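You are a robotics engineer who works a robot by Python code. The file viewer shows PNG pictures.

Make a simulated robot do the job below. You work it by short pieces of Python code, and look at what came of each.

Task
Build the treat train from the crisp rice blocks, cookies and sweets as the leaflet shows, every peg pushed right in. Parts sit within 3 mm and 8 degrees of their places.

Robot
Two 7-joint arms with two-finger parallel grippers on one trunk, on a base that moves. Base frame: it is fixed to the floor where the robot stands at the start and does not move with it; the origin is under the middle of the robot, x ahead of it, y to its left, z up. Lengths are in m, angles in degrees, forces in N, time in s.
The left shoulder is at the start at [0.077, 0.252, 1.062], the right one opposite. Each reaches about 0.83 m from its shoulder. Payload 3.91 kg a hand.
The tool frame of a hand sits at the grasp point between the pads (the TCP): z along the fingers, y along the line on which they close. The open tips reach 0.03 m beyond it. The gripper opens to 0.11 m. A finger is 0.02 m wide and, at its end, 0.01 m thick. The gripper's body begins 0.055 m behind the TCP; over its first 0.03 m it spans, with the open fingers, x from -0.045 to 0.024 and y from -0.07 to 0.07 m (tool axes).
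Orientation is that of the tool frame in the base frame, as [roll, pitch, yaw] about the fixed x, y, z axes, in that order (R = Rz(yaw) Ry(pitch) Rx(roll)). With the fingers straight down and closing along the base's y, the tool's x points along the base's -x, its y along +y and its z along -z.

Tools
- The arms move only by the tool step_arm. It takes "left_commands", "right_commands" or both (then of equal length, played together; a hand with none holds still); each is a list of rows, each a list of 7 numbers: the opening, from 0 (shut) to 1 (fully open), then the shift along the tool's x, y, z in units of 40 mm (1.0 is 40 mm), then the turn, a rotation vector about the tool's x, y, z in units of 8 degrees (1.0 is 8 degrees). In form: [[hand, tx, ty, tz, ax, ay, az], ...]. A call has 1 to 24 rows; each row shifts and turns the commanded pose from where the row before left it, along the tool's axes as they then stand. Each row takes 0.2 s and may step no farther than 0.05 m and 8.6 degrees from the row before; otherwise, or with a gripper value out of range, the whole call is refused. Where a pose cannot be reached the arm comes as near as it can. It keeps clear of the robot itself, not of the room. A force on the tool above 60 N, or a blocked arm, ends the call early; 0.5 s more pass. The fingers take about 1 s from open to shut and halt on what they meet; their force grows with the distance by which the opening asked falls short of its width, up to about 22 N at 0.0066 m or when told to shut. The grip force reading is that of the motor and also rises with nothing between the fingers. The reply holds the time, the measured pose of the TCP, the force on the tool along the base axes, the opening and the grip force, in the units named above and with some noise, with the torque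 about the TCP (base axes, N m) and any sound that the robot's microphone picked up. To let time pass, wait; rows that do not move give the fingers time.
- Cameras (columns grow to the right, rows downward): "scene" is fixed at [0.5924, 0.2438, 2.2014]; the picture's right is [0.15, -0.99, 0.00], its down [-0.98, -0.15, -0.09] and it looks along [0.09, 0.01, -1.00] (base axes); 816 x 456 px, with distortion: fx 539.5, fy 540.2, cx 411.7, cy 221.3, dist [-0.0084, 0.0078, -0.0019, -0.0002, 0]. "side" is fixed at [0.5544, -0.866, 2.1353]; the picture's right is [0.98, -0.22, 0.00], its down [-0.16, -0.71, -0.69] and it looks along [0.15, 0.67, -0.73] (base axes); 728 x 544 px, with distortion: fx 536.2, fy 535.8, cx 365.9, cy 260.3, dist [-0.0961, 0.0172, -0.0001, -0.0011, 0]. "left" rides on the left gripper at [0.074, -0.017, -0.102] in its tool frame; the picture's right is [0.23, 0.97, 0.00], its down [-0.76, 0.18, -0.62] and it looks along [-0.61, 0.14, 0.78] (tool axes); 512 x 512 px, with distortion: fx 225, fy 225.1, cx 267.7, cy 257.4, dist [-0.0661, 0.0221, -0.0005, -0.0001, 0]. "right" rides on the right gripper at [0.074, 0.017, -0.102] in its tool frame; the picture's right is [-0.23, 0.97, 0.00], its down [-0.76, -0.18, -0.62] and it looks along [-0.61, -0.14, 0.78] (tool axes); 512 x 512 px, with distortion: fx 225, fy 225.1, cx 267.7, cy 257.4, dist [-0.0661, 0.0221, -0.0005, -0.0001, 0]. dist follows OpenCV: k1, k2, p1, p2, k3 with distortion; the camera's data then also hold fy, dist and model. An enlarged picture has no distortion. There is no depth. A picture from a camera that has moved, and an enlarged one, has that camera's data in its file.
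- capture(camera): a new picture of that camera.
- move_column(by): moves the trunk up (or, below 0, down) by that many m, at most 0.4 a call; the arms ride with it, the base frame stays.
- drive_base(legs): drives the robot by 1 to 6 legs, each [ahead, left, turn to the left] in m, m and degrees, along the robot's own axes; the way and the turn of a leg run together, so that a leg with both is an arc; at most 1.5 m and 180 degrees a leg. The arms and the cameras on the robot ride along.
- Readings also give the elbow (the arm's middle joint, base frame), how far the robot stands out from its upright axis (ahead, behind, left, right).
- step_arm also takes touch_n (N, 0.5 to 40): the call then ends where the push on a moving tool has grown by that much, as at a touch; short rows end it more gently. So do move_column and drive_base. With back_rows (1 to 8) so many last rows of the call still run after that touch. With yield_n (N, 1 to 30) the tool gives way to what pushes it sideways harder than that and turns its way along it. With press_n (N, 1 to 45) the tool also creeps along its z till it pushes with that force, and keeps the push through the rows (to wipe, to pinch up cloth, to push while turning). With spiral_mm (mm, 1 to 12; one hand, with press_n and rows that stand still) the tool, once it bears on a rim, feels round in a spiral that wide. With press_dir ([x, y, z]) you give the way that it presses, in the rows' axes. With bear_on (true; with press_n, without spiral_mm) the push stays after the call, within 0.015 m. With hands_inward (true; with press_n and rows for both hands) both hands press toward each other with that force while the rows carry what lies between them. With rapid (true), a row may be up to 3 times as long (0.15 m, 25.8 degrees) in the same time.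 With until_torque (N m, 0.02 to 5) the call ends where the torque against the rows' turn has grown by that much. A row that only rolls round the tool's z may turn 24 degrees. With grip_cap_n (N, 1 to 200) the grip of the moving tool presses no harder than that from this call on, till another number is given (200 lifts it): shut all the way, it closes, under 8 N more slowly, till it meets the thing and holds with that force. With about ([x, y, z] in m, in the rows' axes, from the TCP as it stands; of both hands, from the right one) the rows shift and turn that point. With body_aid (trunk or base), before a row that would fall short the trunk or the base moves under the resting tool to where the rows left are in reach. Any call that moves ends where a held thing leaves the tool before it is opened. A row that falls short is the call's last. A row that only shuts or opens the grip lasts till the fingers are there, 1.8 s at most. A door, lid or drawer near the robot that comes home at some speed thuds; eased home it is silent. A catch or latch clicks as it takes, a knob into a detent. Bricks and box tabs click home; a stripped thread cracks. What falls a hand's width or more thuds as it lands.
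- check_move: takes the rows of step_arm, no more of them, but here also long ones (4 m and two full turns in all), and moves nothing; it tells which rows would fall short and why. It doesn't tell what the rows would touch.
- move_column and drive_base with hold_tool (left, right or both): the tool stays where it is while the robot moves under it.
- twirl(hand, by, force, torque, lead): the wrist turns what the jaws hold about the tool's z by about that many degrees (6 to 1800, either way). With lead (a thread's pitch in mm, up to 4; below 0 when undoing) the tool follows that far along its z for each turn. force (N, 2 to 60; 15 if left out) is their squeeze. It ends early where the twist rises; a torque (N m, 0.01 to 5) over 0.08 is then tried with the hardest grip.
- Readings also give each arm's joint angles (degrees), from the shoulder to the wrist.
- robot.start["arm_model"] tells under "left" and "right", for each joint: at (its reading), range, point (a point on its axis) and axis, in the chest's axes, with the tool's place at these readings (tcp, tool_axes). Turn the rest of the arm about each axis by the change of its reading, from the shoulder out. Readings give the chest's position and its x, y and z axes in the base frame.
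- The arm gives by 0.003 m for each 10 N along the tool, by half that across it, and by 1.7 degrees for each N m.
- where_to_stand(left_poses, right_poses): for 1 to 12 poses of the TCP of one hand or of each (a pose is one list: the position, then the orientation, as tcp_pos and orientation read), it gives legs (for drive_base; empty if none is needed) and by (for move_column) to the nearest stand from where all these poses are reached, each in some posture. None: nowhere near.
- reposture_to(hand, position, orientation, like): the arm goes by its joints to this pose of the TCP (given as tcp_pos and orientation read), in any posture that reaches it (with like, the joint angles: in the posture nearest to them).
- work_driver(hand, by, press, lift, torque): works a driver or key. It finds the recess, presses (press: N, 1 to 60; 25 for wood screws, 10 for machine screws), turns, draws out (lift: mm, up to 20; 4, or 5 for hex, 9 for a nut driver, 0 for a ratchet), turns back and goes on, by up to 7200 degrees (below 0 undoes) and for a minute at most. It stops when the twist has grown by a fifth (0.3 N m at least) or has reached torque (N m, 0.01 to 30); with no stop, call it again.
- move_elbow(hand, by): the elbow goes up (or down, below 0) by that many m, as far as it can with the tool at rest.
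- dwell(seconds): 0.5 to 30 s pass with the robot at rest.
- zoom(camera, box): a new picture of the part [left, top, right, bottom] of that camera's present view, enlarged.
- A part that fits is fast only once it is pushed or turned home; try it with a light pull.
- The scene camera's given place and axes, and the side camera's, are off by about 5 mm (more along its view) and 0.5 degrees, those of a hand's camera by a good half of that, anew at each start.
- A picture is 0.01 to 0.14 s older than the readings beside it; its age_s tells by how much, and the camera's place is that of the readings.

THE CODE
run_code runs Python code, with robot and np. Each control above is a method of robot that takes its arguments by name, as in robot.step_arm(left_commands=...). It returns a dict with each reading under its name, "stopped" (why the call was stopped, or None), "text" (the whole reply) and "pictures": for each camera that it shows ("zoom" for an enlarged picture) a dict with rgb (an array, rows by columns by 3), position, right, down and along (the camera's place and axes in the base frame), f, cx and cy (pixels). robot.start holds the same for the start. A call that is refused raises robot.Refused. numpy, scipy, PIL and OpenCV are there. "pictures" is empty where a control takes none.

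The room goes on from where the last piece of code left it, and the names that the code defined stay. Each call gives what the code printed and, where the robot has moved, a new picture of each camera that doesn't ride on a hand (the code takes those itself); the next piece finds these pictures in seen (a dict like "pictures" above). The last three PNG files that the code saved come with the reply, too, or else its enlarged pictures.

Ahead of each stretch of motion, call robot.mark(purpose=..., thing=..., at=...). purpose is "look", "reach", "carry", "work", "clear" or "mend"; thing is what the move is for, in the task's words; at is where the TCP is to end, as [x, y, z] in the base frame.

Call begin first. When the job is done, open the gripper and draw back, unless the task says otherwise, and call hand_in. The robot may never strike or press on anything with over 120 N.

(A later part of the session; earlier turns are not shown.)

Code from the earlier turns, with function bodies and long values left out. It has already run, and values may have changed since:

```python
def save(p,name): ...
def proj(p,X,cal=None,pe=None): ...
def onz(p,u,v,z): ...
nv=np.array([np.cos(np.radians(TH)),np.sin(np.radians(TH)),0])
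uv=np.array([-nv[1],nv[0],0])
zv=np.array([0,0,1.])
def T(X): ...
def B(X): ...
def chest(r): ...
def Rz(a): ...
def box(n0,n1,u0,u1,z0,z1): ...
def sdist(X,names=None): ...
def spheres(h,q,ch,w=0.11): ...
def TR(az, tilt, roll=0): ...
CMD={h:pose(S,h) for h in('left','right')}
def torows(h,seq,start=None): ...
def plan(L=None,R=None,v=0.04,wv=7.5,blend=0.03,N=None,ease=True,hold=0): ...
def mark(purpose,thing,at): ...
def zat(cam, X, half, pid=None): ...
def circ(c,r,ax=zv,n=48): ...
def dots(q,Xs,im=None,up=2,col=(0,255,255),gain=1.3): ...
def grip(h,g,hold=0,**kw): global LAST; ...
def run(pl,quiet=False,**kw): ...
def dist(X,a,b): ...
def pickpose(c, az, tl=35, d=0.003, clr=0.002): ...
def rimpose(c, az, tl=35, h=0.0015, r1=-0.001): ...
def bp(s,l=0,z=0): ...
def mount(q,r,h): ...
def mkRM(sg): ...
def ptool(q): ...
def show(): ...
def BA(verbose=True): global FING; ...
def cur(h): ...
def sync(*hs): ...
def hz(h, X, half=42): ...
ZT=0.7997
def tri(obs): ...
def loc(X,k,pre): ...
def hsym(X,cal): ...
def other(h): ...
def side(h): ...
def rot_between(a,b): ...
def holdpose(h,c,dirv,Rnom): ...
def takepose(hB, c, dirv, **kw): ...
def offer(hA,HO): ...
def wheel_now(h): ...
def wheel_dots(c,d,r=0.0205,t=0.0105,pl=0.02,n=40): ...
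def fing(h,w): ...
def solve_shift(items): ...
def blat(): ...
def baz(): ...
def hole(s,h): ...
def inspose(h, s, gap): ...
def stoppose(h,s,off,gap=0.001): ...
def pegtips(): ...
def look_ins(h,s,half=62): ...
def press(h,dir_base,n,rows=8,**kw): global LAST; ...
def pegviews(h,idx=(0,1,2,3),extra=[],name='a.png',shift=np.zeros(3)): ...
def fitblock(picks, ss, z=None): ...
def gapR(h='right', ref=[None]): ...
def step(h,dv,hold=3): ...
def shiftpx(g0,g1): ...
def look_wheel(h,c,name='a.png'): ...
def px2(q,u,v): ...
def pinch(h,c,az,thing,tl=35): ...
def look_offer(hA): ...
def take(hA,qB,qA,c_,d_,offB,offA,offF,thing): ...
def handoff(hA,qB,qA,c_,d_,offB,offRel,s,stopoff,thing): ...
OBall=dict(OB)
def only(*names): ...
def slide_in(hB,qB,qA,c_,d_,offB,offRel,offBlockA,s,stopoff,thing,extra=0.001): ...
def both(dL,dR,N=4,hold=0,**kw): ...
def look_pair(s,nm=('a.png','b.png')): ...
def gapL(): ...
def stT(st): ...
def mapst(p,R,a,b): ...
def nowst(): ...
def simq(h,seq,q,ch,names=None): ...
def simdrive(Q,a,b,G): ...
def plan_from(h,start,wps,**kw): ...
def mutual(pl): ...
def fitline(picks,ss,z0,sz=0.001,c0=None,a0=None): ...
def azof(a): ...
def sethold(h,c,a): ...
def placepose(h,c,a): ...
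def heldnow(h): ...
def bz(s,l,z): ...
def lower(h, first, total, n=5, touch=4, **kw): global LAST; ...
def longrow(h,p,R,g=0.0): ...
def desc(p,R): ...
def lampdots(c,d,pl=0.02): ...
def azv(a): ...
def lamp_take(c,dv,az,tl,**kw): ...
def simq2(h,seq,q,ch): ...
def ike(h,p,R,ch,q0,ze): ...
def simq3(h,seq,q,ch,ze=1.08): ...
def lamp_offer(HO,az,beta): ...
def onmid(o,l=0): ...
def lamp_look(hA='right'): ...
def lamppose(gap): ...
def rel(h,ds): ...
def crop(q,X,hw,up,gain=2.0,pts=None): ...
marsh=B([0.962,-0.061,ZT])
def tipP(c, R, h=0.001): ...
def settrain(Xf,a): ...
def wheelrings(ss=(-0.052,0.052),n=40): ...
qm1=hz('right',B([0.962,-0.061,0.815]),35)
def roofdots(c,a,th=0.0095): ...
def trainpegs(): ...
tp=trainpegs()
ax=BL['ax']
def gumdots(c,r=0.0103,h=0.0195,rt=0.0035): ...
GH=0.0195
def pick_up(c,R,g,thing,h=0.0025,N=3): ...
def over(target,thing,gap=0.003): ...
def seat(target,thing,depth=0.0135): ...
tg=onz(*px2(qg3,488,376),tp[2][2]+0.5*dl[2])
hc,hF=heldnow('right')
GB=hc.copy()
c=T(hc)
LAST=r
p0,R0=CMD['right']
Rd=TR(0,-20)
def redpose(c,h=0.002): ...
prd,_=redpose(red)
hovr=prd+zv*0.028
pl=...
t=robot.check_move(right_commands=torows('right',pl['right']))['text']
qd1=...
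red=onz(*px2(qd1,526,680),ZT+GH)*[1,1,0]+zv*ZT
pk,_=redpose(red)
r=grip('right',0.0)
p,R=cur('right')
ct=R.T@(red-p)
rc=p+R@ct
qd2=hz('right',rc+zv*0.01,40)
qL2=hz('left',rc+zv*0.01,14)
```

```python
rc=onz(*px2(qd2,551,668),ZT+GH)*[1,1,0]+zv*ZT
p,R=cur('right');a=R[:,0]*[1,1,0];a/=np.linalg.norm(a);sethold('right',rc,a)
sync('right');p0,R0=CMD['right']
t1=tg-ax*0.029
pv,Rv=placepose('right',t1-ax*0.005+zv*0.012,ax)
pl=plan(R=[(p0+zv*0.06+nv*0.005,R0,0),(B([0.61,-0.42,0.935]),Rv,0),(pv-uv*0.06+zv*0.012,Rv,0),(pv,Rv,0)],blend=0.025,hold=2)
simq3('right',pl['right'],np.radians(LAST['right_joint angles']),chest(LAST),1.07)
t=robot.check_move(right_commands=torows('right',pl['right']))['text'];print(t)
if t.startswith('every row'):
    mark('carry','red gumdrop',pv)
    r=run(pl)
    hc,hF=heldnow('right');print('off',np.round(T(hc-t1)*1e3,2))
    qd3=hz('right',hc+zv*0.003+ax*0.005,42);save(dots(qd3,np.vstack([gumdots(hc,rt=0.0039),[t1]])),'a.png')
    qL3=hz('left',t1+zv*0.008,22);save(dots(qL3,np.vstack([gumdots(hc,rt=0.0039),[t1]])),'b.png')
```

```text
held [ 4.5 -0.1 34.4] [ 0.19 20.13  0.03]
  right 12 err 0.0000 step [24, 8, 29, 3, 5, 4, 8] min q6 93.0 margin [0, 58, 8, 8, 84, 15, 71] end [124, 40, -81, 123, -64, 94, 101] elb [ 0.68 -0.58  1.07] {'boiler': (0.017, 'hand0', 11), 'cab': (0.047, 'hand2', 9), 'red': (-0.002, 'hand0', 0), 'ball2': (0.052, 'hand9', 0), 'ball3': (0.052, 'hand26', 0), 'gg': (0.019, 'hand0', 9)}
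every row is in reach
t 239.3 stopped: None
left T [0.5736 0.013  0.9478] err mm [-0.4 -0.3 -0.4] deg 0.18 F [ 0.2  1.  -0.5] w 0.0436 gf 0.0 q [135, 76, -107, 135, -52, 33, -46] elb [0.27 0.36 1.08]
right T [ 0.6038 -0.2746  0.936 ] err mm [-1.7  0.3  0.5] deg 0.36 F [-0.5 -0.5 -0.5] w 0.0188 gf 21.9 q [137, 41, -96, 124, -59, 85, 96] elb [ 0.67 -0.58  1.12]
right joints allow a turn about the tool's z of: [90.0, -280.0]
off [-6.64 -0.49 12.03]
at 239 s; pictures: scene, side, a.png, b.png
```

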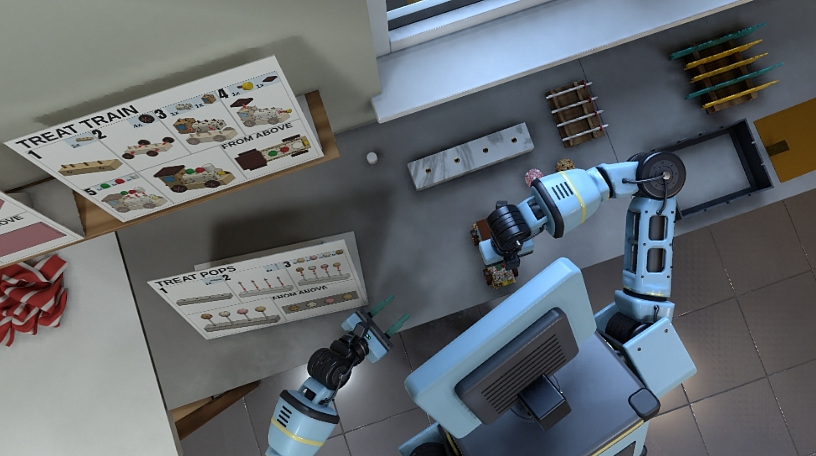

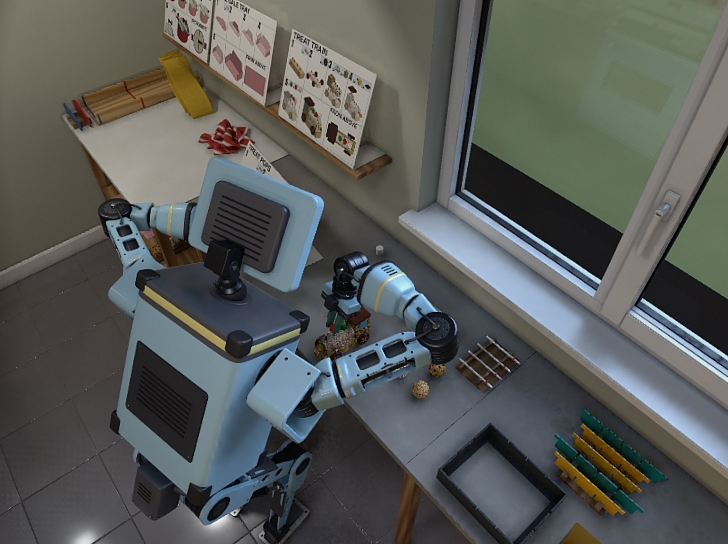

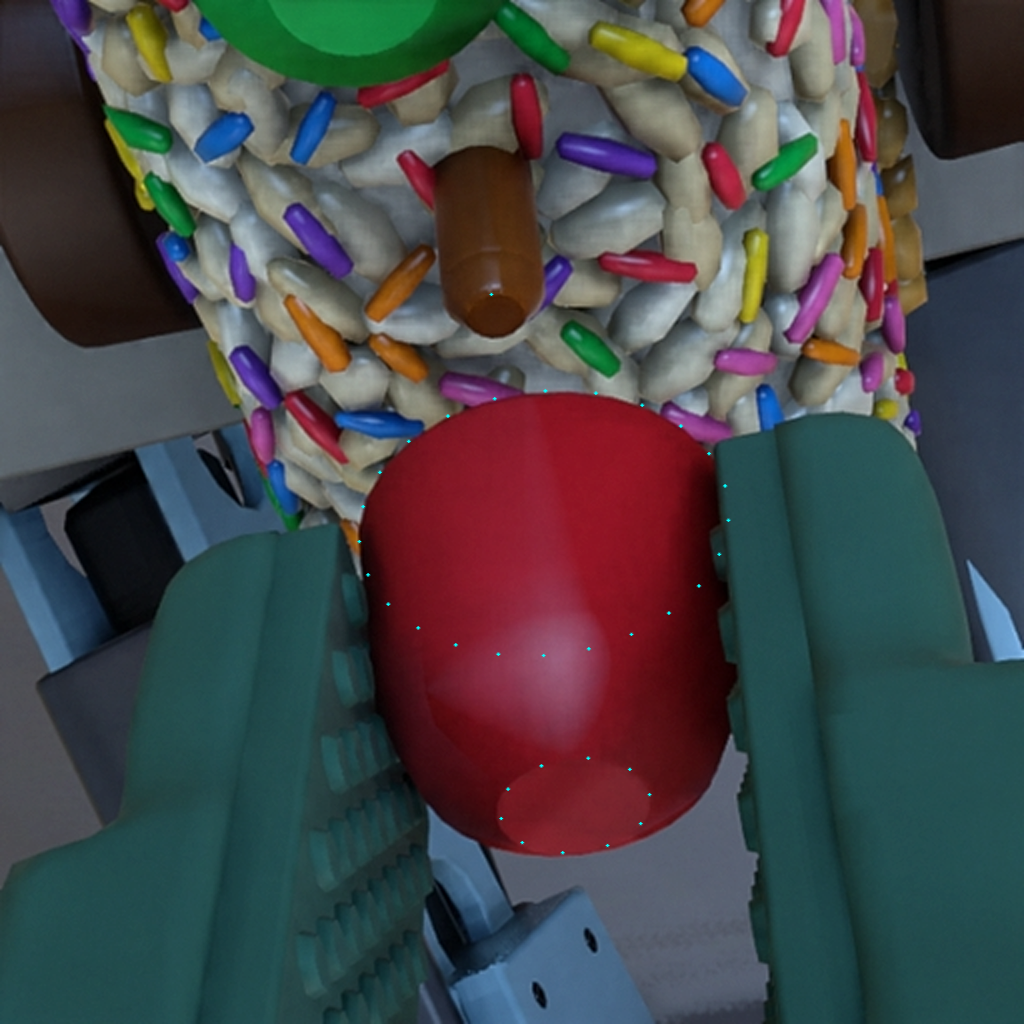

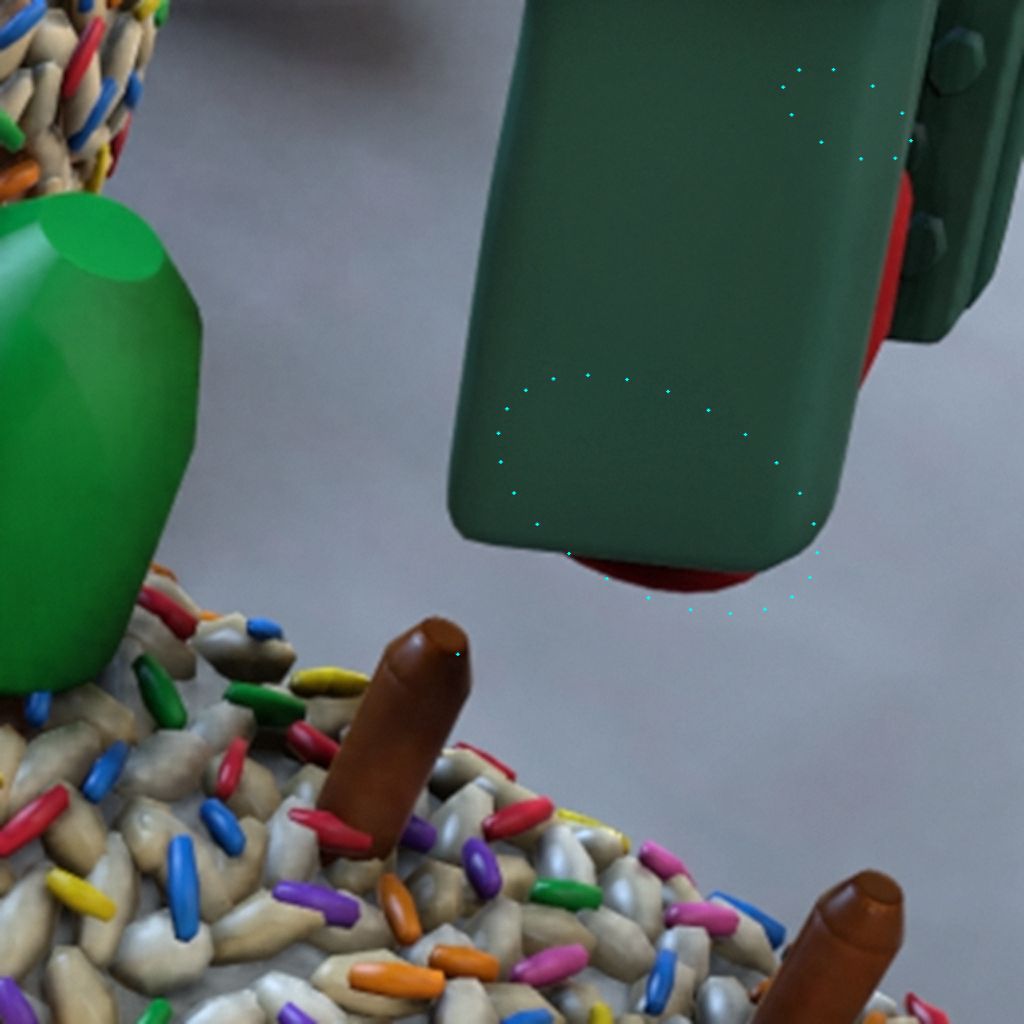

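```python
dl=solve_shift([(qd3,t1,(5,20),1),(qL3,t1,(11,3),1)])
t1s=t1+dl
hc=over(t1s,'red gumdrop')
if np.linalg.norm((hc-t1s)[:2])<0.002:
    hc=seat(t1s,'red gumdrop',0.014)
qL3=hz('left',t1-zv*0.002,22);save(dots(qL3,np.vstack([gumdots(hc,rt=0.0039)])),'b.png')
qd4=hz('right',hc+zv*0.005,42);save(dots(qd4,gumdots(hc,rt=0.0039)),'a.png')
```

```text
shift mm [-0.92  0.1   0.33] res px [-2.3 -3.2  4.  -0.5]
off [ 1.84 -0.23  2.9 ]
t 241.7 stopped: stopped in row 5 (right hand): the force on the tool changed by as much as was asked; the commanded pose now lies on the row's line, as far along as the tool got
left T [0.5736 0.0132 0.9477] err mm [-0.4 -0.2 -0.5] deg 0.18 F [-0.2 -0.1  0.2] w 0.0436 gf 0.0 q [135, 76, -107, 135, -52, 32, -47] elb [0.28 0.36 1.07]
right T [ 0.6088 -0.2741  0.9135] err mm [0.3 0.6 0.2] deg 0.24 F [1.3 0.2 0.7] w 0.0188 gf 21.8 q [135, 40, -98, 123, -62, 83, 95] elb [ 0.67 -0.58  1.11]
right joints allow a turn about the tool's z of: [100.0, -280.0]|stopped in row 5 (right hand): the force on the tool changed by as much as was asked; the commanded pose now lies on the row's line, as far along as the tool got
off [ -1.03   0.22 -10.56]
at 242 s; pictures: scene, side, b.png, a.png
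```

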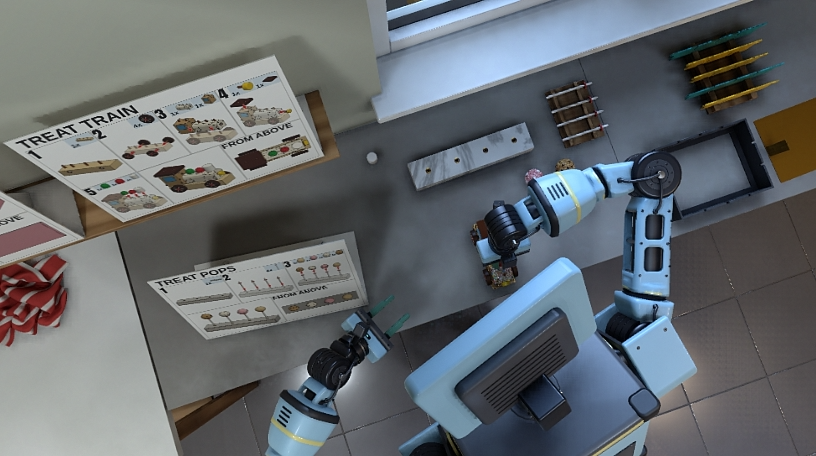

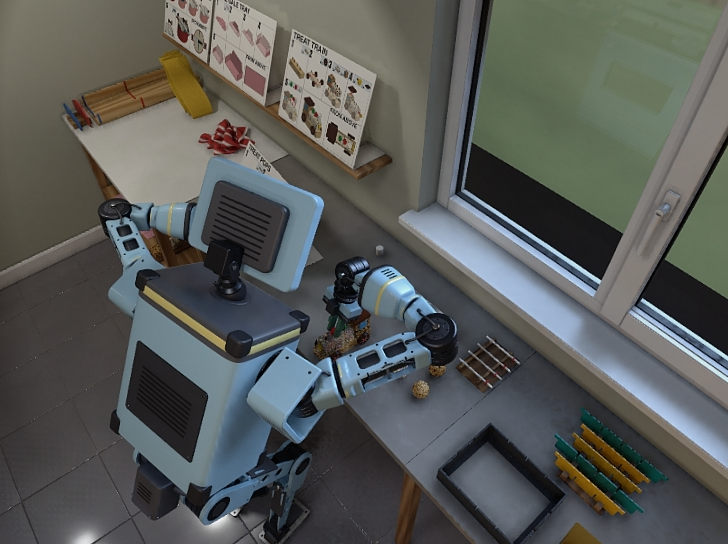

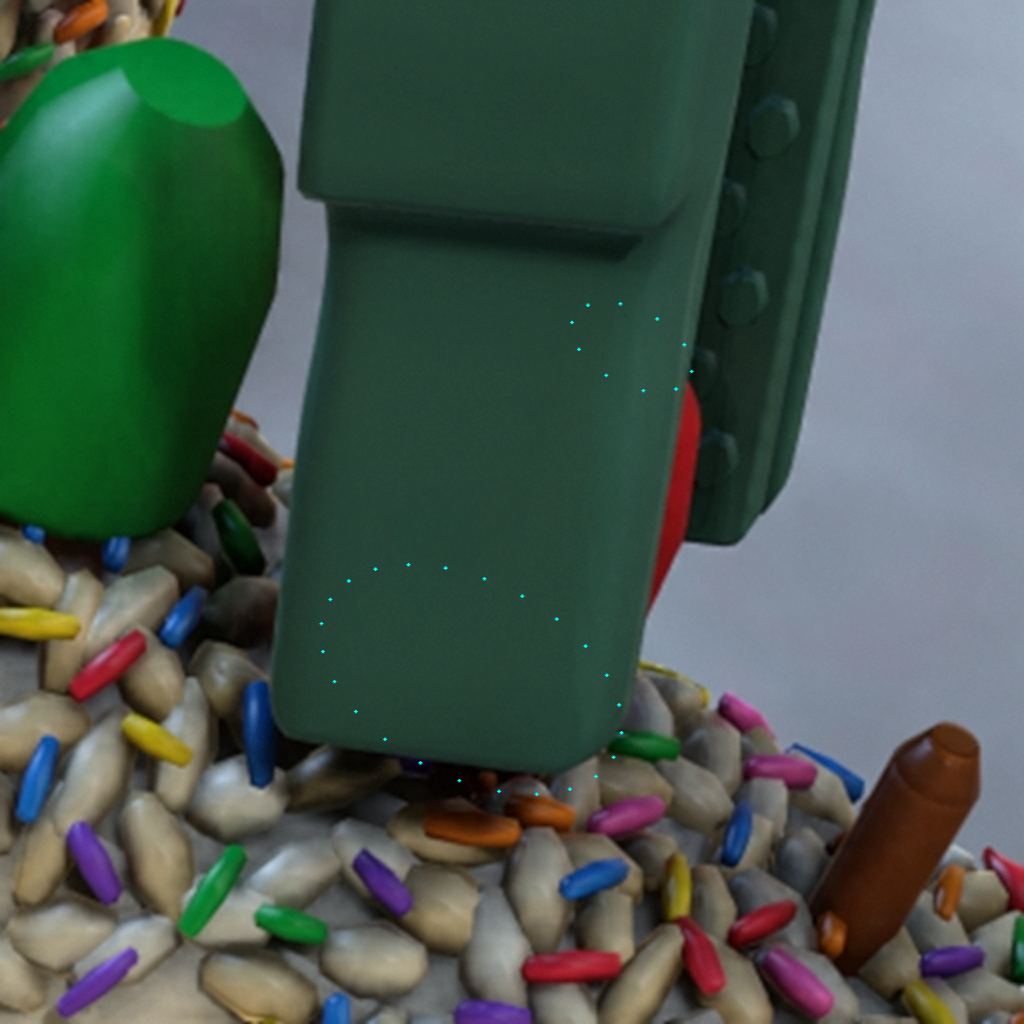

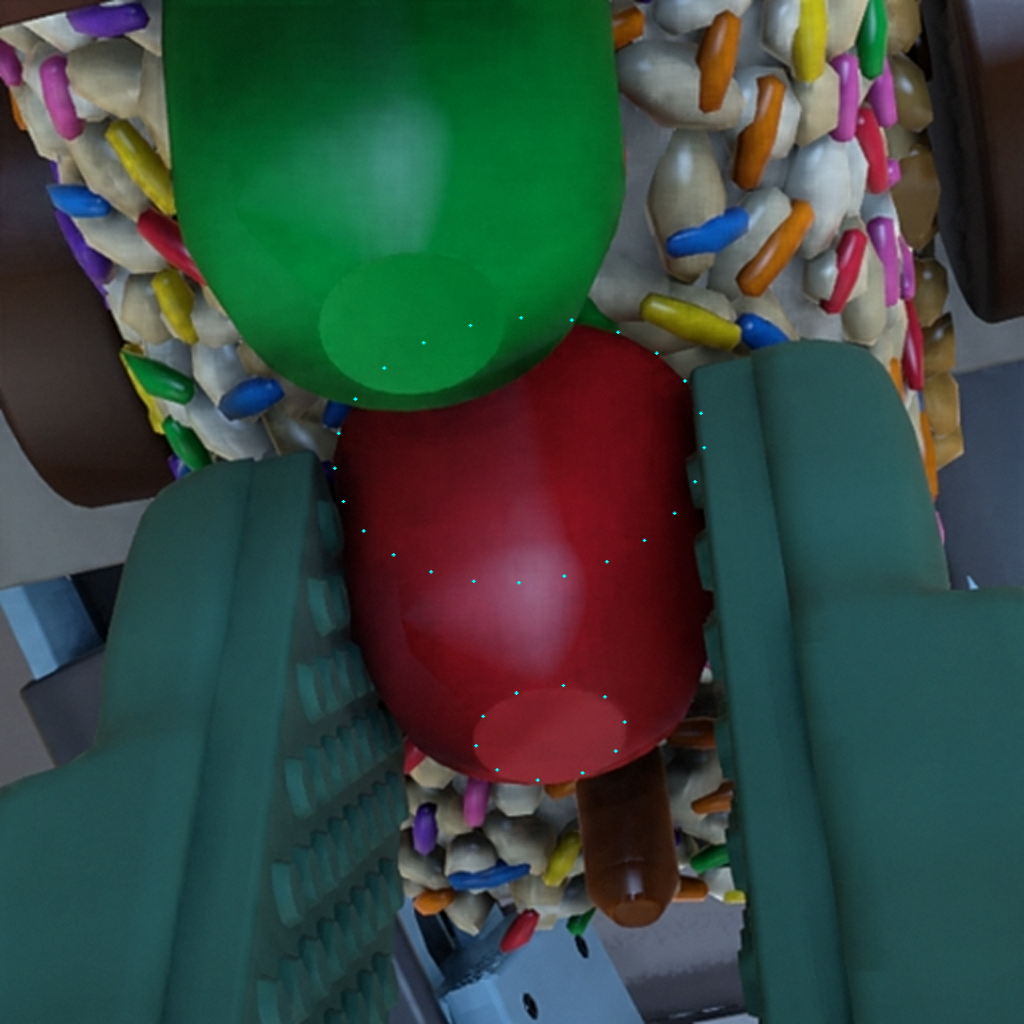

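```python
mark('work','red gumdrop',CMD['right'][0]-zv*0.0005)
r=press('right',-zv,9,rows=6)
hc,hF=heldnow('right');print('off',np.round(T(hc-t1s)*1e3,2));RB=hc.copy()
OBall.pop('red',None);c=T(hc);OBall['rg']=box(c[0]-.0105,c[0]+.0105,c[1]-.0105,c[1]+.0105,0.88,0.90)
OBall['boiler']=box(0.546,0.655,-0.298,-0.253,0.83,0.879);OBall['fpeg']=box(0.569,0.576,-0.279,-0.271,0.88,0.89);only()
qsm=zat('side',marsh+zv*0.015,14);qtm=zat('scene',marsh+zv*0.015,14)
MH=0.027;MR=0.01285
md=lambda c:np.vstack([circ(c,MR,zv,24),circ(c+zv*MH,MR,zv,24)])
save(np.hstack([crop(qsm,marsh+zv*0.014,150,1.7,1.3,md(marsh)),crop(qtm,marsh+zv*0.014,150,1.7,1.3,md(marsh)),dots(qm1,md(marsh),up=1)[:510,:510]]),'a.png')
for az,tl in((50,35),(60,30),(60,35),(70,30),(45,40),(70,35)):
    p,R=pickpose(marsh+zv*0.006,az,tl,0.006,0)
    print(az,tl,end='');q,e=ike('right',p,R,chest(LAST),np.radians([132,0,-130,50,-60,40,10]),1.08);simq3('right',[(p,R,0.36),(p+zv*0.025-azv(az)*0.02,R,0.36)],q,chest(LAST),1.08)
```

```text
t 243.1 stopped: None
left T [0.5733 0.0131 0.9478] err mm [-0.7 -0.3 -0.4] deg 0.18 F [ 0.  -0.1  0. ] w 0.0436 gf 0.1 q [135, 76, -107, 135, -52, 32, -47] elb [0.28 0.36 1.07]
right T [ 0.6089 -0.2741  0.9134] err mm [0.3 0.6 0.2] deg 0.14 F [-0.4 -1.2  7.8] w 0.0188 gf 22.4 q [134, 40, -98, 123, -62, 83, 95] elb [ 0.68 -0.58  1.11]
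right joints allow a turn about the tool's z of: [100.0, -270.0]
moved mm [ 0.1  0.  -0.1]
off [ -0.9    0.3  -10.65]
50 35  right 2 err 0.0000 step [1, 7, 11, 9, 15, 6, 7] min q6 36.0 margin [41, 28, 26, 51, 77, 72, 155] end [128, 13, -109, 62, -87, 43, 17] elb [ 0.7  -0.42  1.08] {'table': (0.058, 'hand8', 0), 'sill': (0.008, 'hand26', 0), 'bar': (0.02, 'hand14', 0), 'marsh': (-0.004, 'hand1', 0)}
60 30  right 2 err 0.0000 step [0, 9, 15, 11, 22, 4, 11] min q6 43.0 margin [41, 22, 18, 38, 98, 68, 153] end [129, 8, -114, 51, -66, 47, -8] elb [ 0.7  -0.4   1.09] {'wall': (0.047, 'hand19', 0), 'sill': (0.007, 'hand19', 1), 'bar': (0.029, 'hand14', 0), 'marsh': (-0.003, 'hand1', 0)}
60 35  right 2 err 0.0000 step [1, 8, 13, 10, 19, 5, 10] min q6 36.0 margin [41, 28, 23, 46, 92, 73, 157] end [128, 12, -111, 58, -72, 42, -5] elb [ 0.7  -0.42  1.08] {'table': (0.058, 'hand8', 0), 'wall': (0.052, 'hand19', 0), 'sill': (0.007, 'hand26', 0), 'bar': (0.021, 'hand14', 0), 'marsh': (-0.003, 'hand1', 0)}
70 30  right 2 err 0.0000 step [0, 10, 21, 13, 28, 2, 12] min q6 49.0 margin [42, 19, 10, 29, 111, 65, 131] end [128, 6, -116, 44, -53, 50, -29] elb [ 0.69 -0.39  1.08] {'wall': (0.037, 'hand19', 0), 'sill': (0.002, 'hand19', 1), 'bar': (0.027, 'hand12', 0), 'marsh': (-0.0, 'hand1', 0)}
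45 40  right 2 err 0.0000 step [1, 6, 9, 9, 10, 7, 5] min q6 31.0 margin [41, 31, 27, 59, 64, 76, 138] end [128, 15, -110, 69, -100, 39, 34] elb [ 0.7  -0.44  1.08] {'table': (0.051, 'hand8', 0), 'sill': (0.016, 'hand26', 0), 'bar': (0.012, 'hand16', 0), 'marsh': (-0.002, 'hand0', 0)}
70 35  right 2 err 0.0000 step [1, 9, 17, 10, 25, 3, 12] min q6 40.0 margin [41, 24, 13, 38, 112, 72, 131] end [129, 10, -117, 50, -52, 43, -29] elb [ 0.7  -0.41  1.08] {'table': (0.058, 'hand8', 0), 'wall': (0.04, 'hand19', 0), 'sill': (0.005, 'hand19', 1), 'bar': (0.019, 'hand12', 0), 'marsh': (-0.001, 'hand1', 0)}
at 243 s; pictures: scene, side, a.png
```

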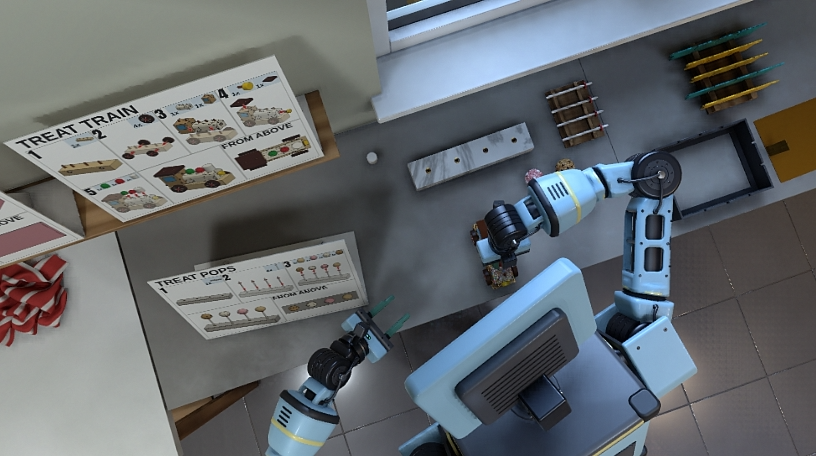

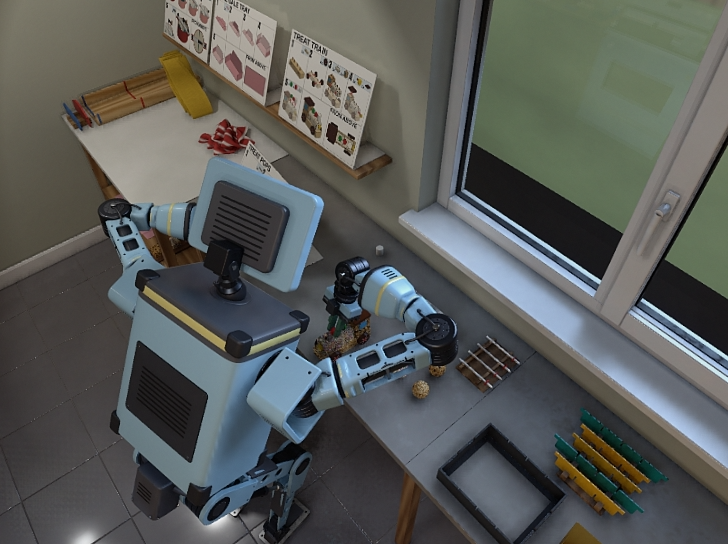

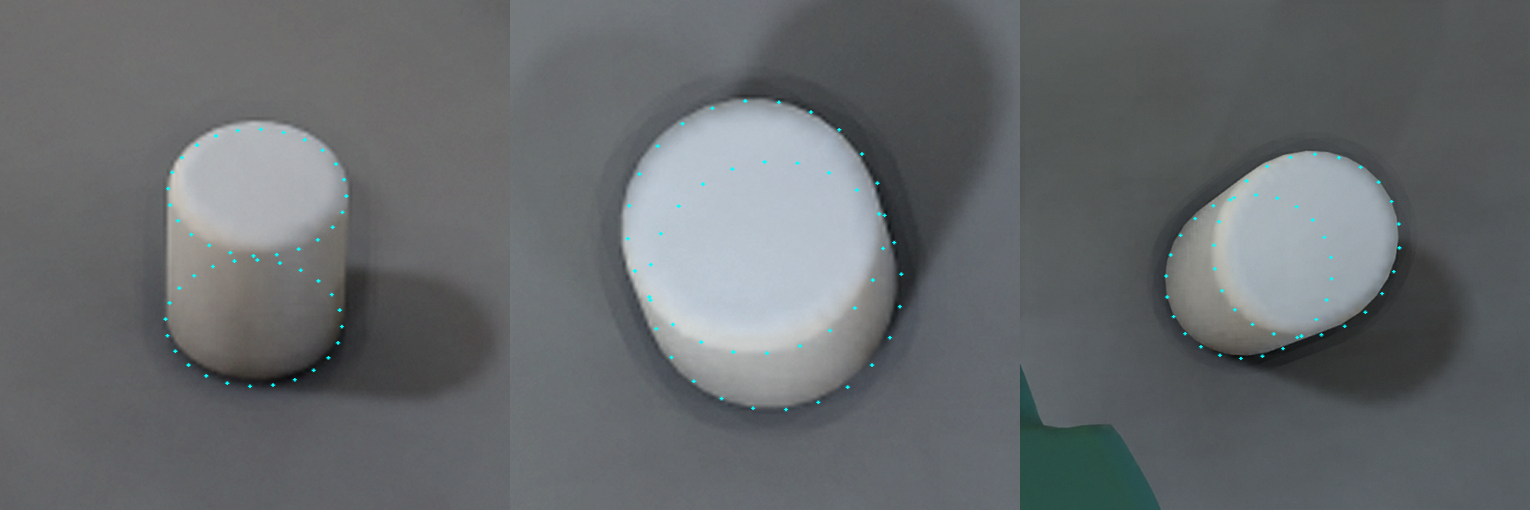

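```python
Xs_=B([0.997,-0.10,0.965]);Xb_=B([0.917,-0.141,0.83])
qa1=zat('scene',Xs_,22);qa2=zat('side',Xs_,22);qb1=zat('scene',B([0.88,-0.15,0.83]),24);qb2=zat('side',B([0.88,-0.15,0.83]),24)
sp=[B([0.997,-0.10,0.98]),B([0.997,-0.10,0.945]),B([1.055,-0.10,0.98]),B([0.997,-0.14,0.98])]
bpn=[B([n,-0.141,z]) for n in(0.842,0.917) for z in(0.80,0.841)]
save(np.hstack([dots(qa1,sp,up=1,gain=1.1)[:453],dots(qa2,sp,up=1,gain=1.1)[45:498]]),'a.png');save(np.hstack([dots(qb1,bpn,up=1)[:453],dots(qb2,bpn,up=1)[45:498]]),'b.png')
```

```text
at 243 s; pictures: a.png, b.png
```

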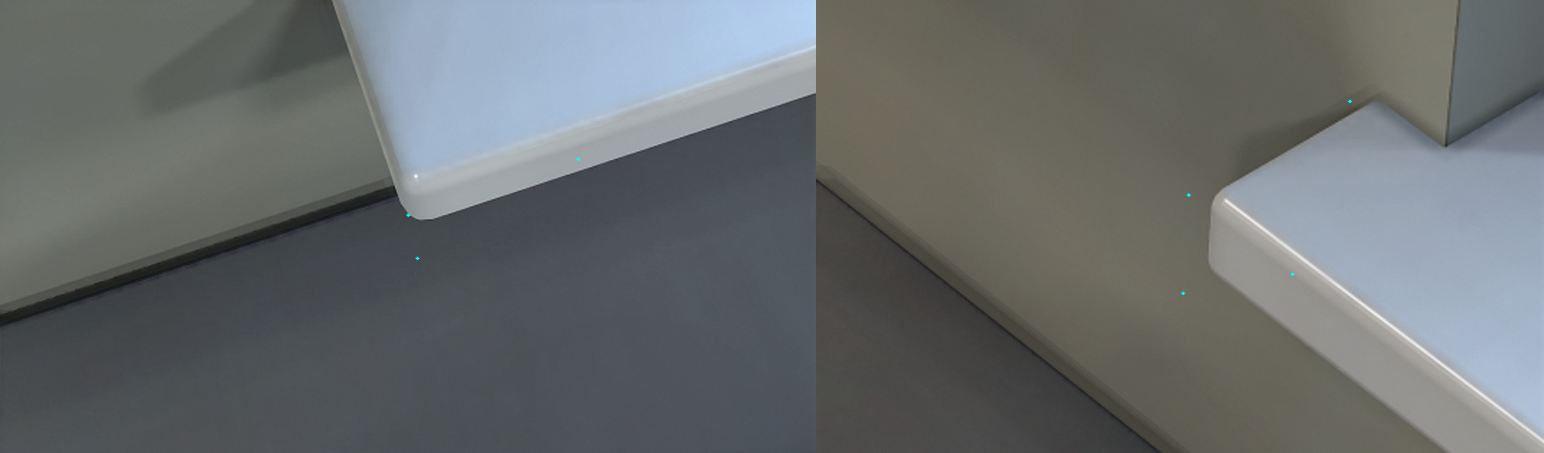

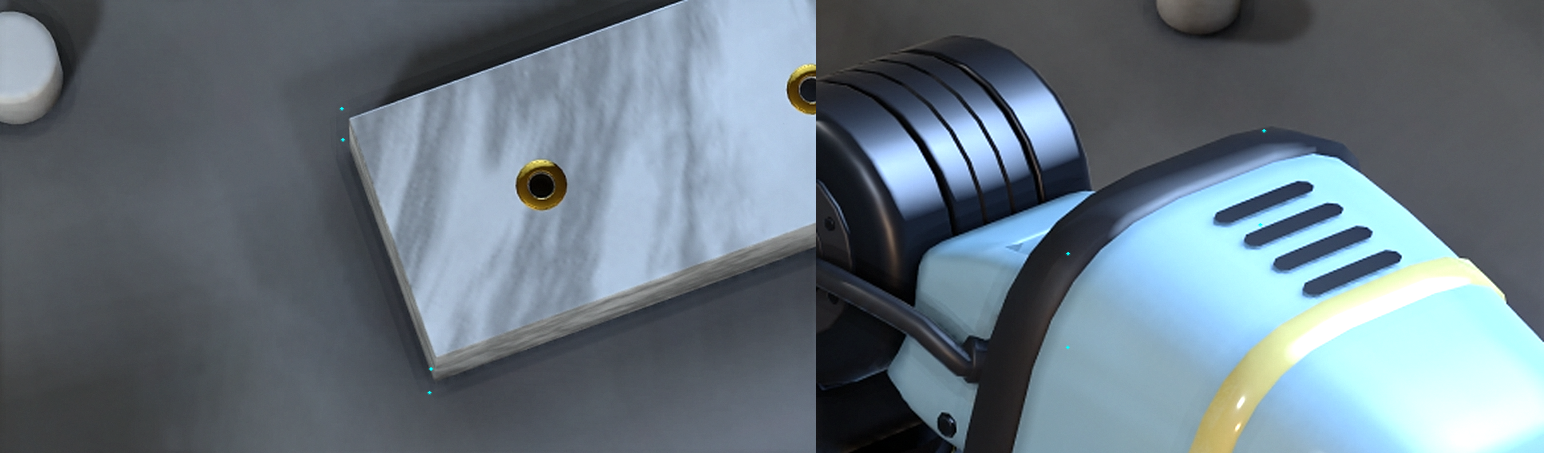

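```python
X,_=tri([(qa1,411,184),(qa2,399,248)]);print(T(X),_);X2,_=tri([(qa1,416,221),(qa2,396,313)]);print(T(X2),_)
s_=T(X);OBall['sill']=box(s_[0]-0.002,1.10,-1.5,s_[1]+0.002,T(X2)[2]-0.002,s_[2]+0.002);OBall['bar']=box(0.843,0.916,-0.463,-0.142,0.80,0.84);only()
res=[]
for az in(25,35,45,55,65):
    for tl in(30,34,38,42):
        p,R=pickpose(marsh+zv*0.009,az,tl,0.005,0)
        q,e=ike('right',p,R,chest(LAST),np.radians([132,0,-130,50,-60,40,10]),1.08)
        C,rr,nm=spheres('right',q,chest(LAST),0.04);D=sdist(T(C),['sill','bar','wall','pops','cab'])
        res.append((az,tl,round(e,4),int(np.degrees(q[3])),{k:round(float((d-rr).min()),3) for k,d in D.items() if k in('sill','bar')}))
for x in res: print(x)
```

```text
[ 1.00467708 -0.1028749   0.97472585] [0.0004 0.0004]
[ 1.0039982  -0.1025869   0.95136314] [0.0006 0.0006]
(25, 30, np.float64(0.0), 46, {'sill': 0.015, 'bar': 0.028})
(25, 34, np.float64(0.0), 53, {'sill': 0.021, 'bar': 0.023})
(25, 38, np.float64(0.0), 58, {'sill': 0.029, 'bar': 0.017})
(25, 42, np.float64(0.0), 62, {'sill': 0.039, 'bar': 0.012})
(35, 30, np.float64(0.0), 47, {'sill': 0.015, 'bar': 0.03})
(35, 34, np.float64(0.0), 53, {'sill': 0.018, 'bar': 0.024})
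(35, 38, np.float64(0.0), 59, {'sill': 0.025, 'bar': 0.018})
(35, 42, np.float64(0.0), 63, {'sill': 0.033, 'bar': 0.012})
(45, 30, np.float64(0.0), 45, {'sill': 0.016, 'bar': 0.032})
(45, 34, np.float64(0.0), 52, {'sill': 0.016, 'bar': 0.025})
(45, 38, np.float64(0.0), 57, {'sill': 0.02, 'bar': 0.019})
(45, 42, np.float64(0.0), 62, {'sill': 0.027, 'bar': 0.013})
(55, 30, np.float64(0.0), 42, {'sill': 0.017, 'bar': 0.032})
(55, 34, np.float64(0.0), 49, {'sill': 0.015, 'bar': 0.026})
(55, 38, np.float64(0.0), 54, {'sill': 0.016, 'bar': 0.019})
(55, 42, np.float64(0.0), 58, {'sill': 0.02, 'bar': 0.013})
(65, 30, np.float64(0.0), 35, {'sill': 0.016, 'bar': 0.032})
(65, 34, np.float64(0.0), 42, {'sill': 0.014, 'bar': 0.026})
(65, 38, np.float64(0.0), 48, {'sill': 0.012, 'bar': 0.019})
(65, 42, np.float64(0.0), 52, {'sill': 0.014, 'bar': 0.013})
at 243 s; pictures: none, as the robot has not moved
```

```python
AZM,TLM=25,35;MH=0.028
pm_,Rm=pickpose(marsh+zv*0.009,AZM,TLM,0.005,0);hovm=pm_-azv(AZM)*0.028+zv*0.024
p0,R0=cur('right')
wpsM=lambda p0,R0:[(p0+zv*0.05,R0,0.3),(B([0.74,-0.20,0.965]),TR(15,10),0.36),(hovm-azv(AZM)*0.03+zv*0.02,Rm,0.37),(hovm,Rm,0.37)]
seq=plan_from('right',(p0,R0,0.3),wpsM(p0,R0),blend=0.025)
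q=simq3('right',seq+[(pm_,Rm,0.37)],np.radians(LAST['right_joint angles']),chest(LAST),1.09)
print(robot.check_move(right_commands=torows('right',seq+[(pm_,Rm,0.37)],start=(p0,R0)))['text'])
AZP=158;t0=RB-ax*0.031+zv*0.0107
pp,Rp=pickpose(t0+zv*0.009,AZP,TLM,0.005,0);pvm=pp-azv(AZP)*0.02+zv*0.018
wpsC=[(pm_-azv(AZM)*0.025+zv*0.035,Rm,0),(B([0.82,-0.15,0.94]),TR(60,30),0),(B([0.69,-0.21,0.975]),TR(115,30),0),(pvm+zv*0.025,Rp,0),(pvm,Rp,0)]
seq2=plan_from('right',(pm_,Rm,0),wpsC,blend=0.025)
q=simq3('right',[(p,R,0.24) for p,R,g in seq2]+[(pp,Rp,0.24),(pp-zv*0.011,Rp,0.3)],q,chest(LAST),1.09)
print(robot.check_move(right_commands=torows('right',seq[2::3]+[(pm_,Rm,0.37)]+seq2[1::2]+[(pvm,Rp,0),(pp-zv*0.011,Rp,0)],start=(p0,R0)))['text'])
```

```text
right 15 err 0.0000 step [1, 7, 10, 12, 11, 8, 6] min q6 45.0 margin [36, 24, 27, 21, 52, 15, 73] end [129, 1, -120, 54, -95, 45, 53] elb [ 0.69 -0.36  1.08] {'sill': (0.023, 'hand26', 14), 'bar': (0.021, 'hand18', 14), 'marsh': (-0.001, 'hand0', 14), 'train': (0.056, 'hand0', 0), 'boiler': (0.02, 'hand0', 0), 'cab': (0.026, 'hand1', 3), 'gg': (0.015, 'hand1', 0), 'rg': (0.005, 'hand0', 0), 'fpeg': (0.027, 'hand1', 0)}
every row is in reach
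  right 24 err 0.0000 step [1, 6, 8, 9, 7, 6, 8] min q6 45.0 margin [40, 24, 27, 18, 57, 32, 98] end [130, 49, -96, 126, -53, 74, -73] elb [ 0.66 -0.63  1.09] {'sill': (0.031, 'hand26', 0), 'bar': (0.033, 'hand18', 0), 'marsh': (-0.005, 'hand0', 0), 'train': (0.05, 'hand0', 23), 'boiler': (0.014, 'hand0', 23), 'cab': (0.032, 'hand16', 23), 'gg': (0.027, 'hand3', 23), 'rg': (0.005, 'hand1', 23), 'fpeg': (0.011, 'hand1', 23)}
every row is in reach
at 243 s; pictures: scene, side
```

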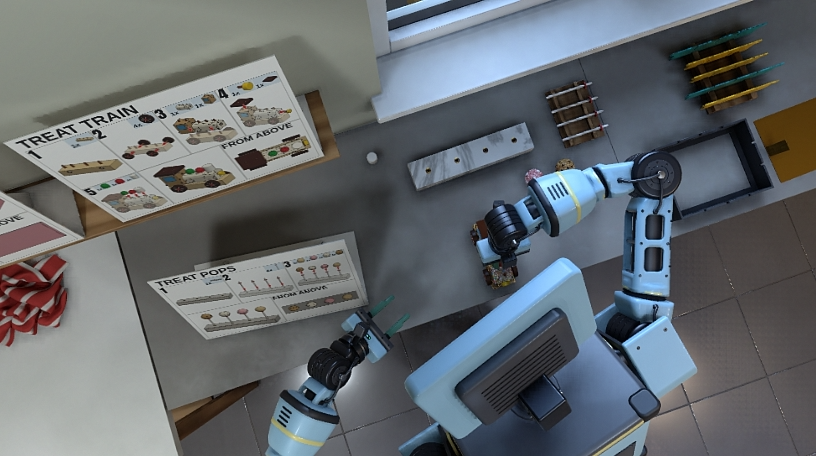

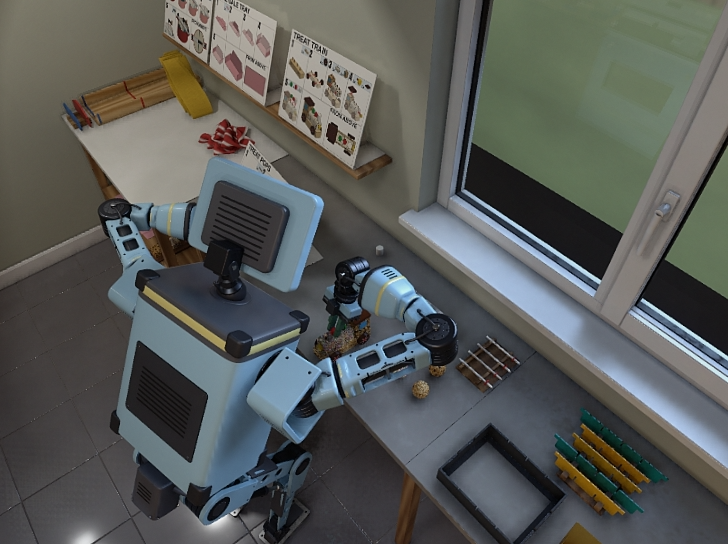

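```python
mark('clear','red gumdrop',CMD['right'][0]+zv*0.002)
r=robot.step_arm(right_commands=rel('right',[zv*0.002]));LAST=r
r=grip('right',0.3)
sync('right');p0,R0=CMD['right']
pl=plan(R=wpsM(p0,R0),blend=0.025,hold=1)
mark('reach','white marshmallow',hovm)
r=run(pl)
md=lambda c:np.vstack([circ(c,MR,zv,24),circ(c+zv*MH,MR,zv,24)])
qm3=hz('right',marsh+zv*0.02,45);save(dots(qm3,md(marsh),gain=1.1),'a.png')
qL2=hz('left',tp[1],35);save(dots(qL2,np.vstack([gumdots(GB,rt=0.0039),gumdots(RB,rt=0.0039),[t0]])),'b.png')
```

```text
t 244.5 stopped: None
left T [0.5736 0.0132 0.9478] err mm [-0.4 -0.2 -0.4] deg 0.18 F [ 0.1  0.2 -0.7] w 0.0436 gf 0.1 q [135, 76, -107, 135, -52, 32, -47] elb [0.28 0.36 1.07]
right T [ 0.6089 -0.2738  0.9135] err mm [0.3 0.9 0.3] deg 0.35 F [ 0.1 -0.2 -0.2] w 0.0329 gf 0.0 q [134, 40, -98, 123, -62, 83, 95] elb [ 0.68 -0.58  1.11]
right joints allow a turn about the tool's z of: [100.0, -280.0]
t 247.8 stopped: None
left T [0.5736 0.013  0.9478] err mm [-0.4 -0.3 -0.4] deg 0.18 F [1.1 0.3 0.5] w 0.0436 gf 0.0 q [134, 76, -107, 135, -52, 32, -47] elb [0.28 0.36 1.08]
right T [ 0.9252 -0.0798  0.8624] err mm [ 1.3 -1.  -0.6] deg 0.24 F [ 0.4  0.4 -0.2] w 0.0396 gf 0.0 q [125, 9, -103, 66, -111, 57, 57] elb [ 0.7  -0.4   1.07]
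right joints allow a turn about the tool's z of: [120.0, -230.0]
at 248 s; pictures: scene, side, a.png, b.png
```

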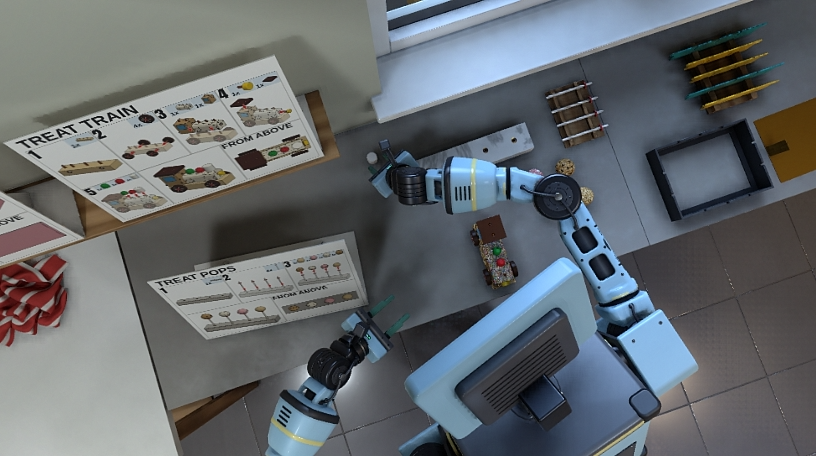

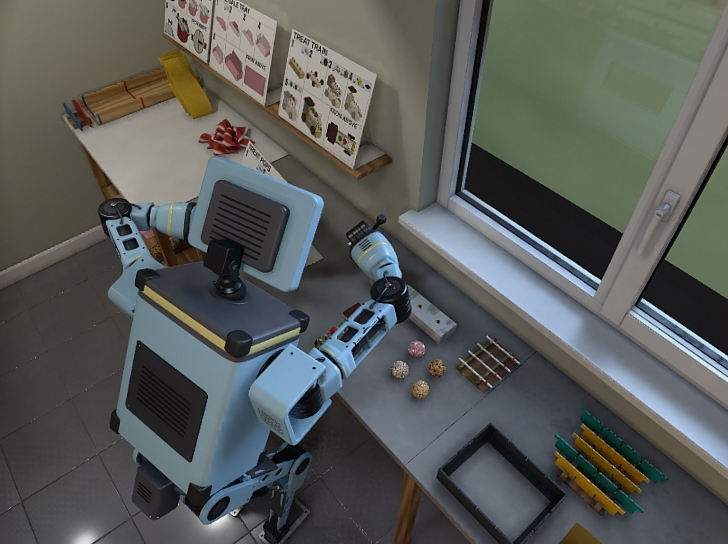

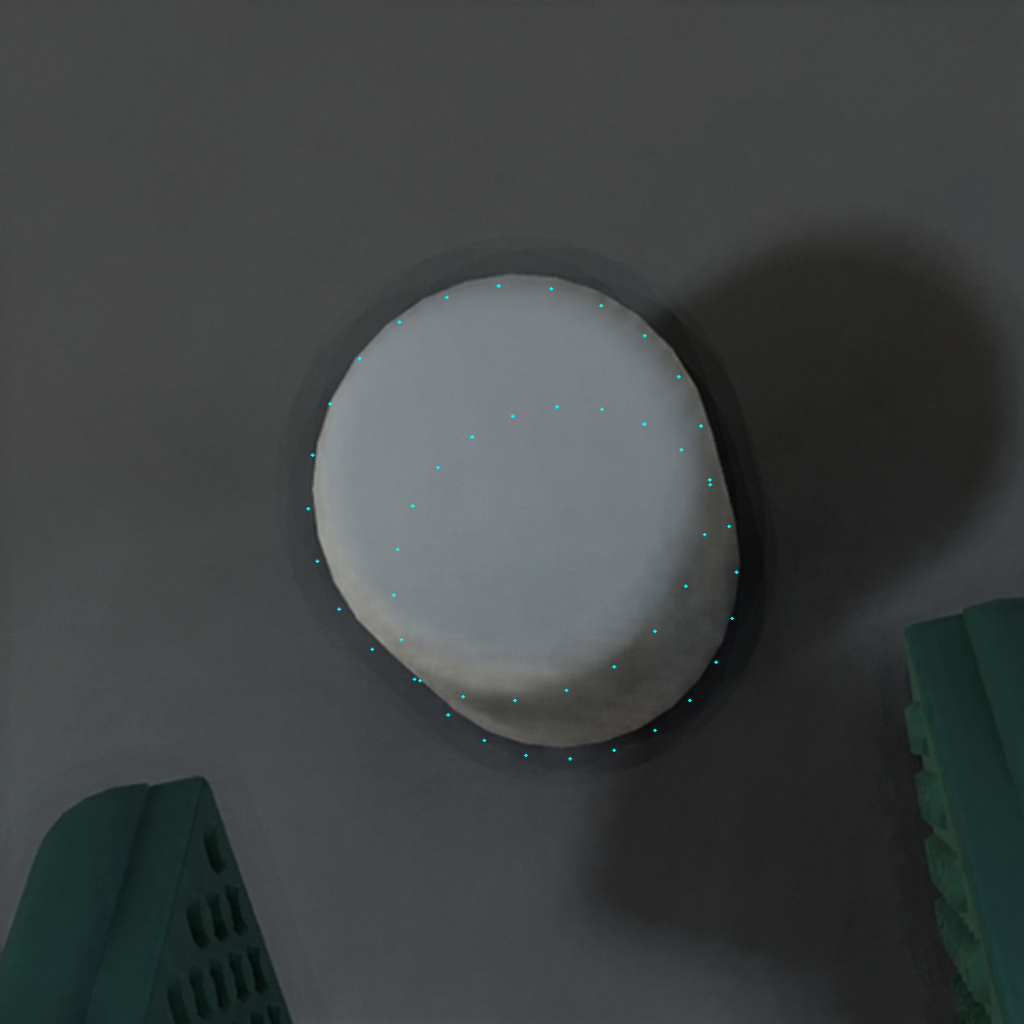

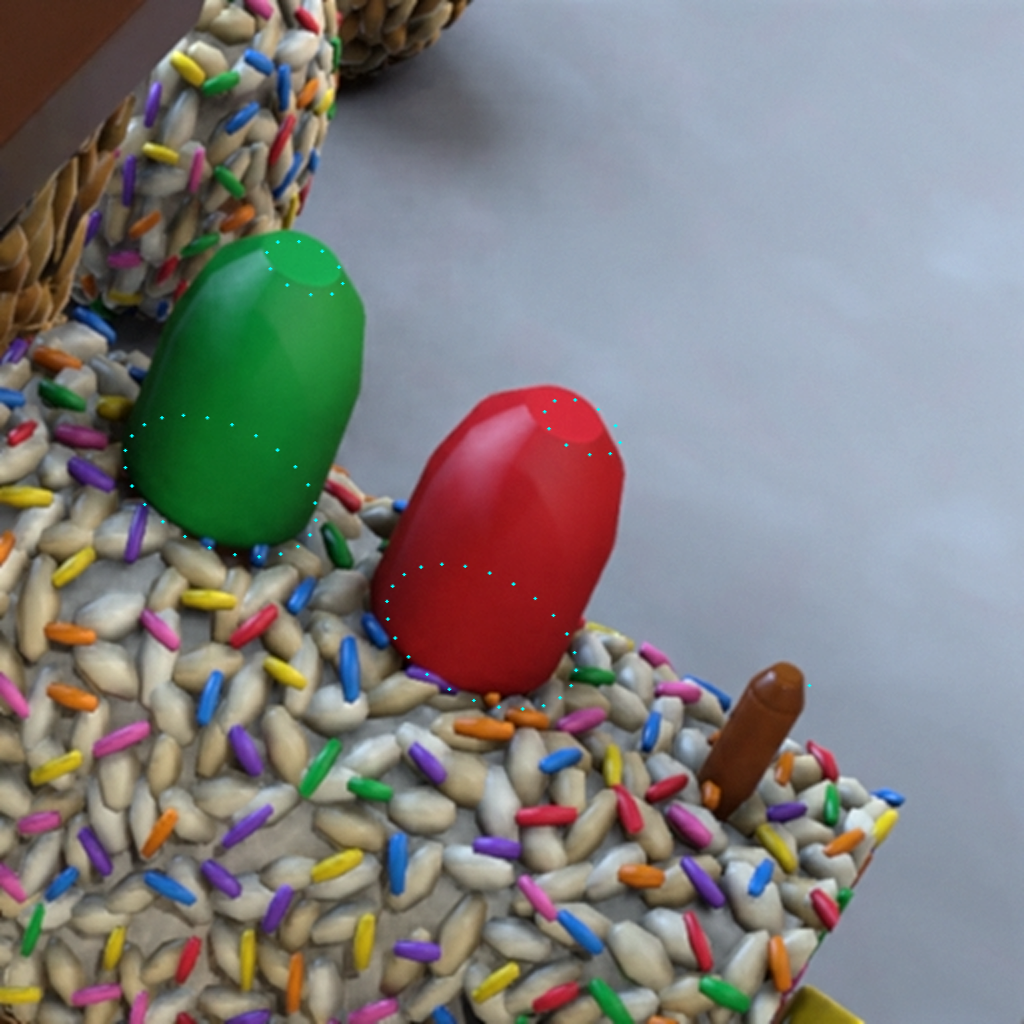

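```python
u=proj(qm3,marsh+zv*0.014)+np.array([4,-11])/2;marsh=onz(qm3,*u,ZT+0.014)*[1,1,0]+zv*ZT;print(T(marsh))
sync('right');pk,_=pickpose(marsh+zv*0.009,AZM,TLM,0.005,0);mark('reach','white marshmallow',pk)
r=run(plan(R=[(pk,Rm,0.37)],N=4),quiet=True);r=grip('right',0.0);p,R=cur('right');print('at',np.round(T(p-pk)*1e3,1))
ct=R.T@(marsh-p);ct[1]=0;mc=p+R@ct
qm4=hz('right',mc+zv*0.02,45);save(dots(qm4,md(mc),gain=1.2),'a.png')
```

```text
[ 0.96277881 -0.06108739  0.7997    ]
t 249.5 stopped: None
left T [0.5736 0.0132 0.9477] err mm [-0.4 -0.2 -0.5] deg 0.18 F [0.2 0.1 0.7] w 0.0436 gf 0.0 q [134, 76, -107, 135, -52, 32, -47] elb [0.28 0.36 1.08]
right T [ 0.9495 -0.0665  0.8383] err mm [-0.6  0.5 -0.7] deg 0.13 F [-0.6 -0.3 -0.3] w 0.0247 gf 22.3 q [121, 4, -103, 54, -110, 54, 50] elb [ 0.69 -0.37  1.05]
right joints allow a turn about the tool's z of: [130.0, -220.0]
at [-0.6  1.  -0.9]
at 250 s; pictures: scene, side, a.png
```

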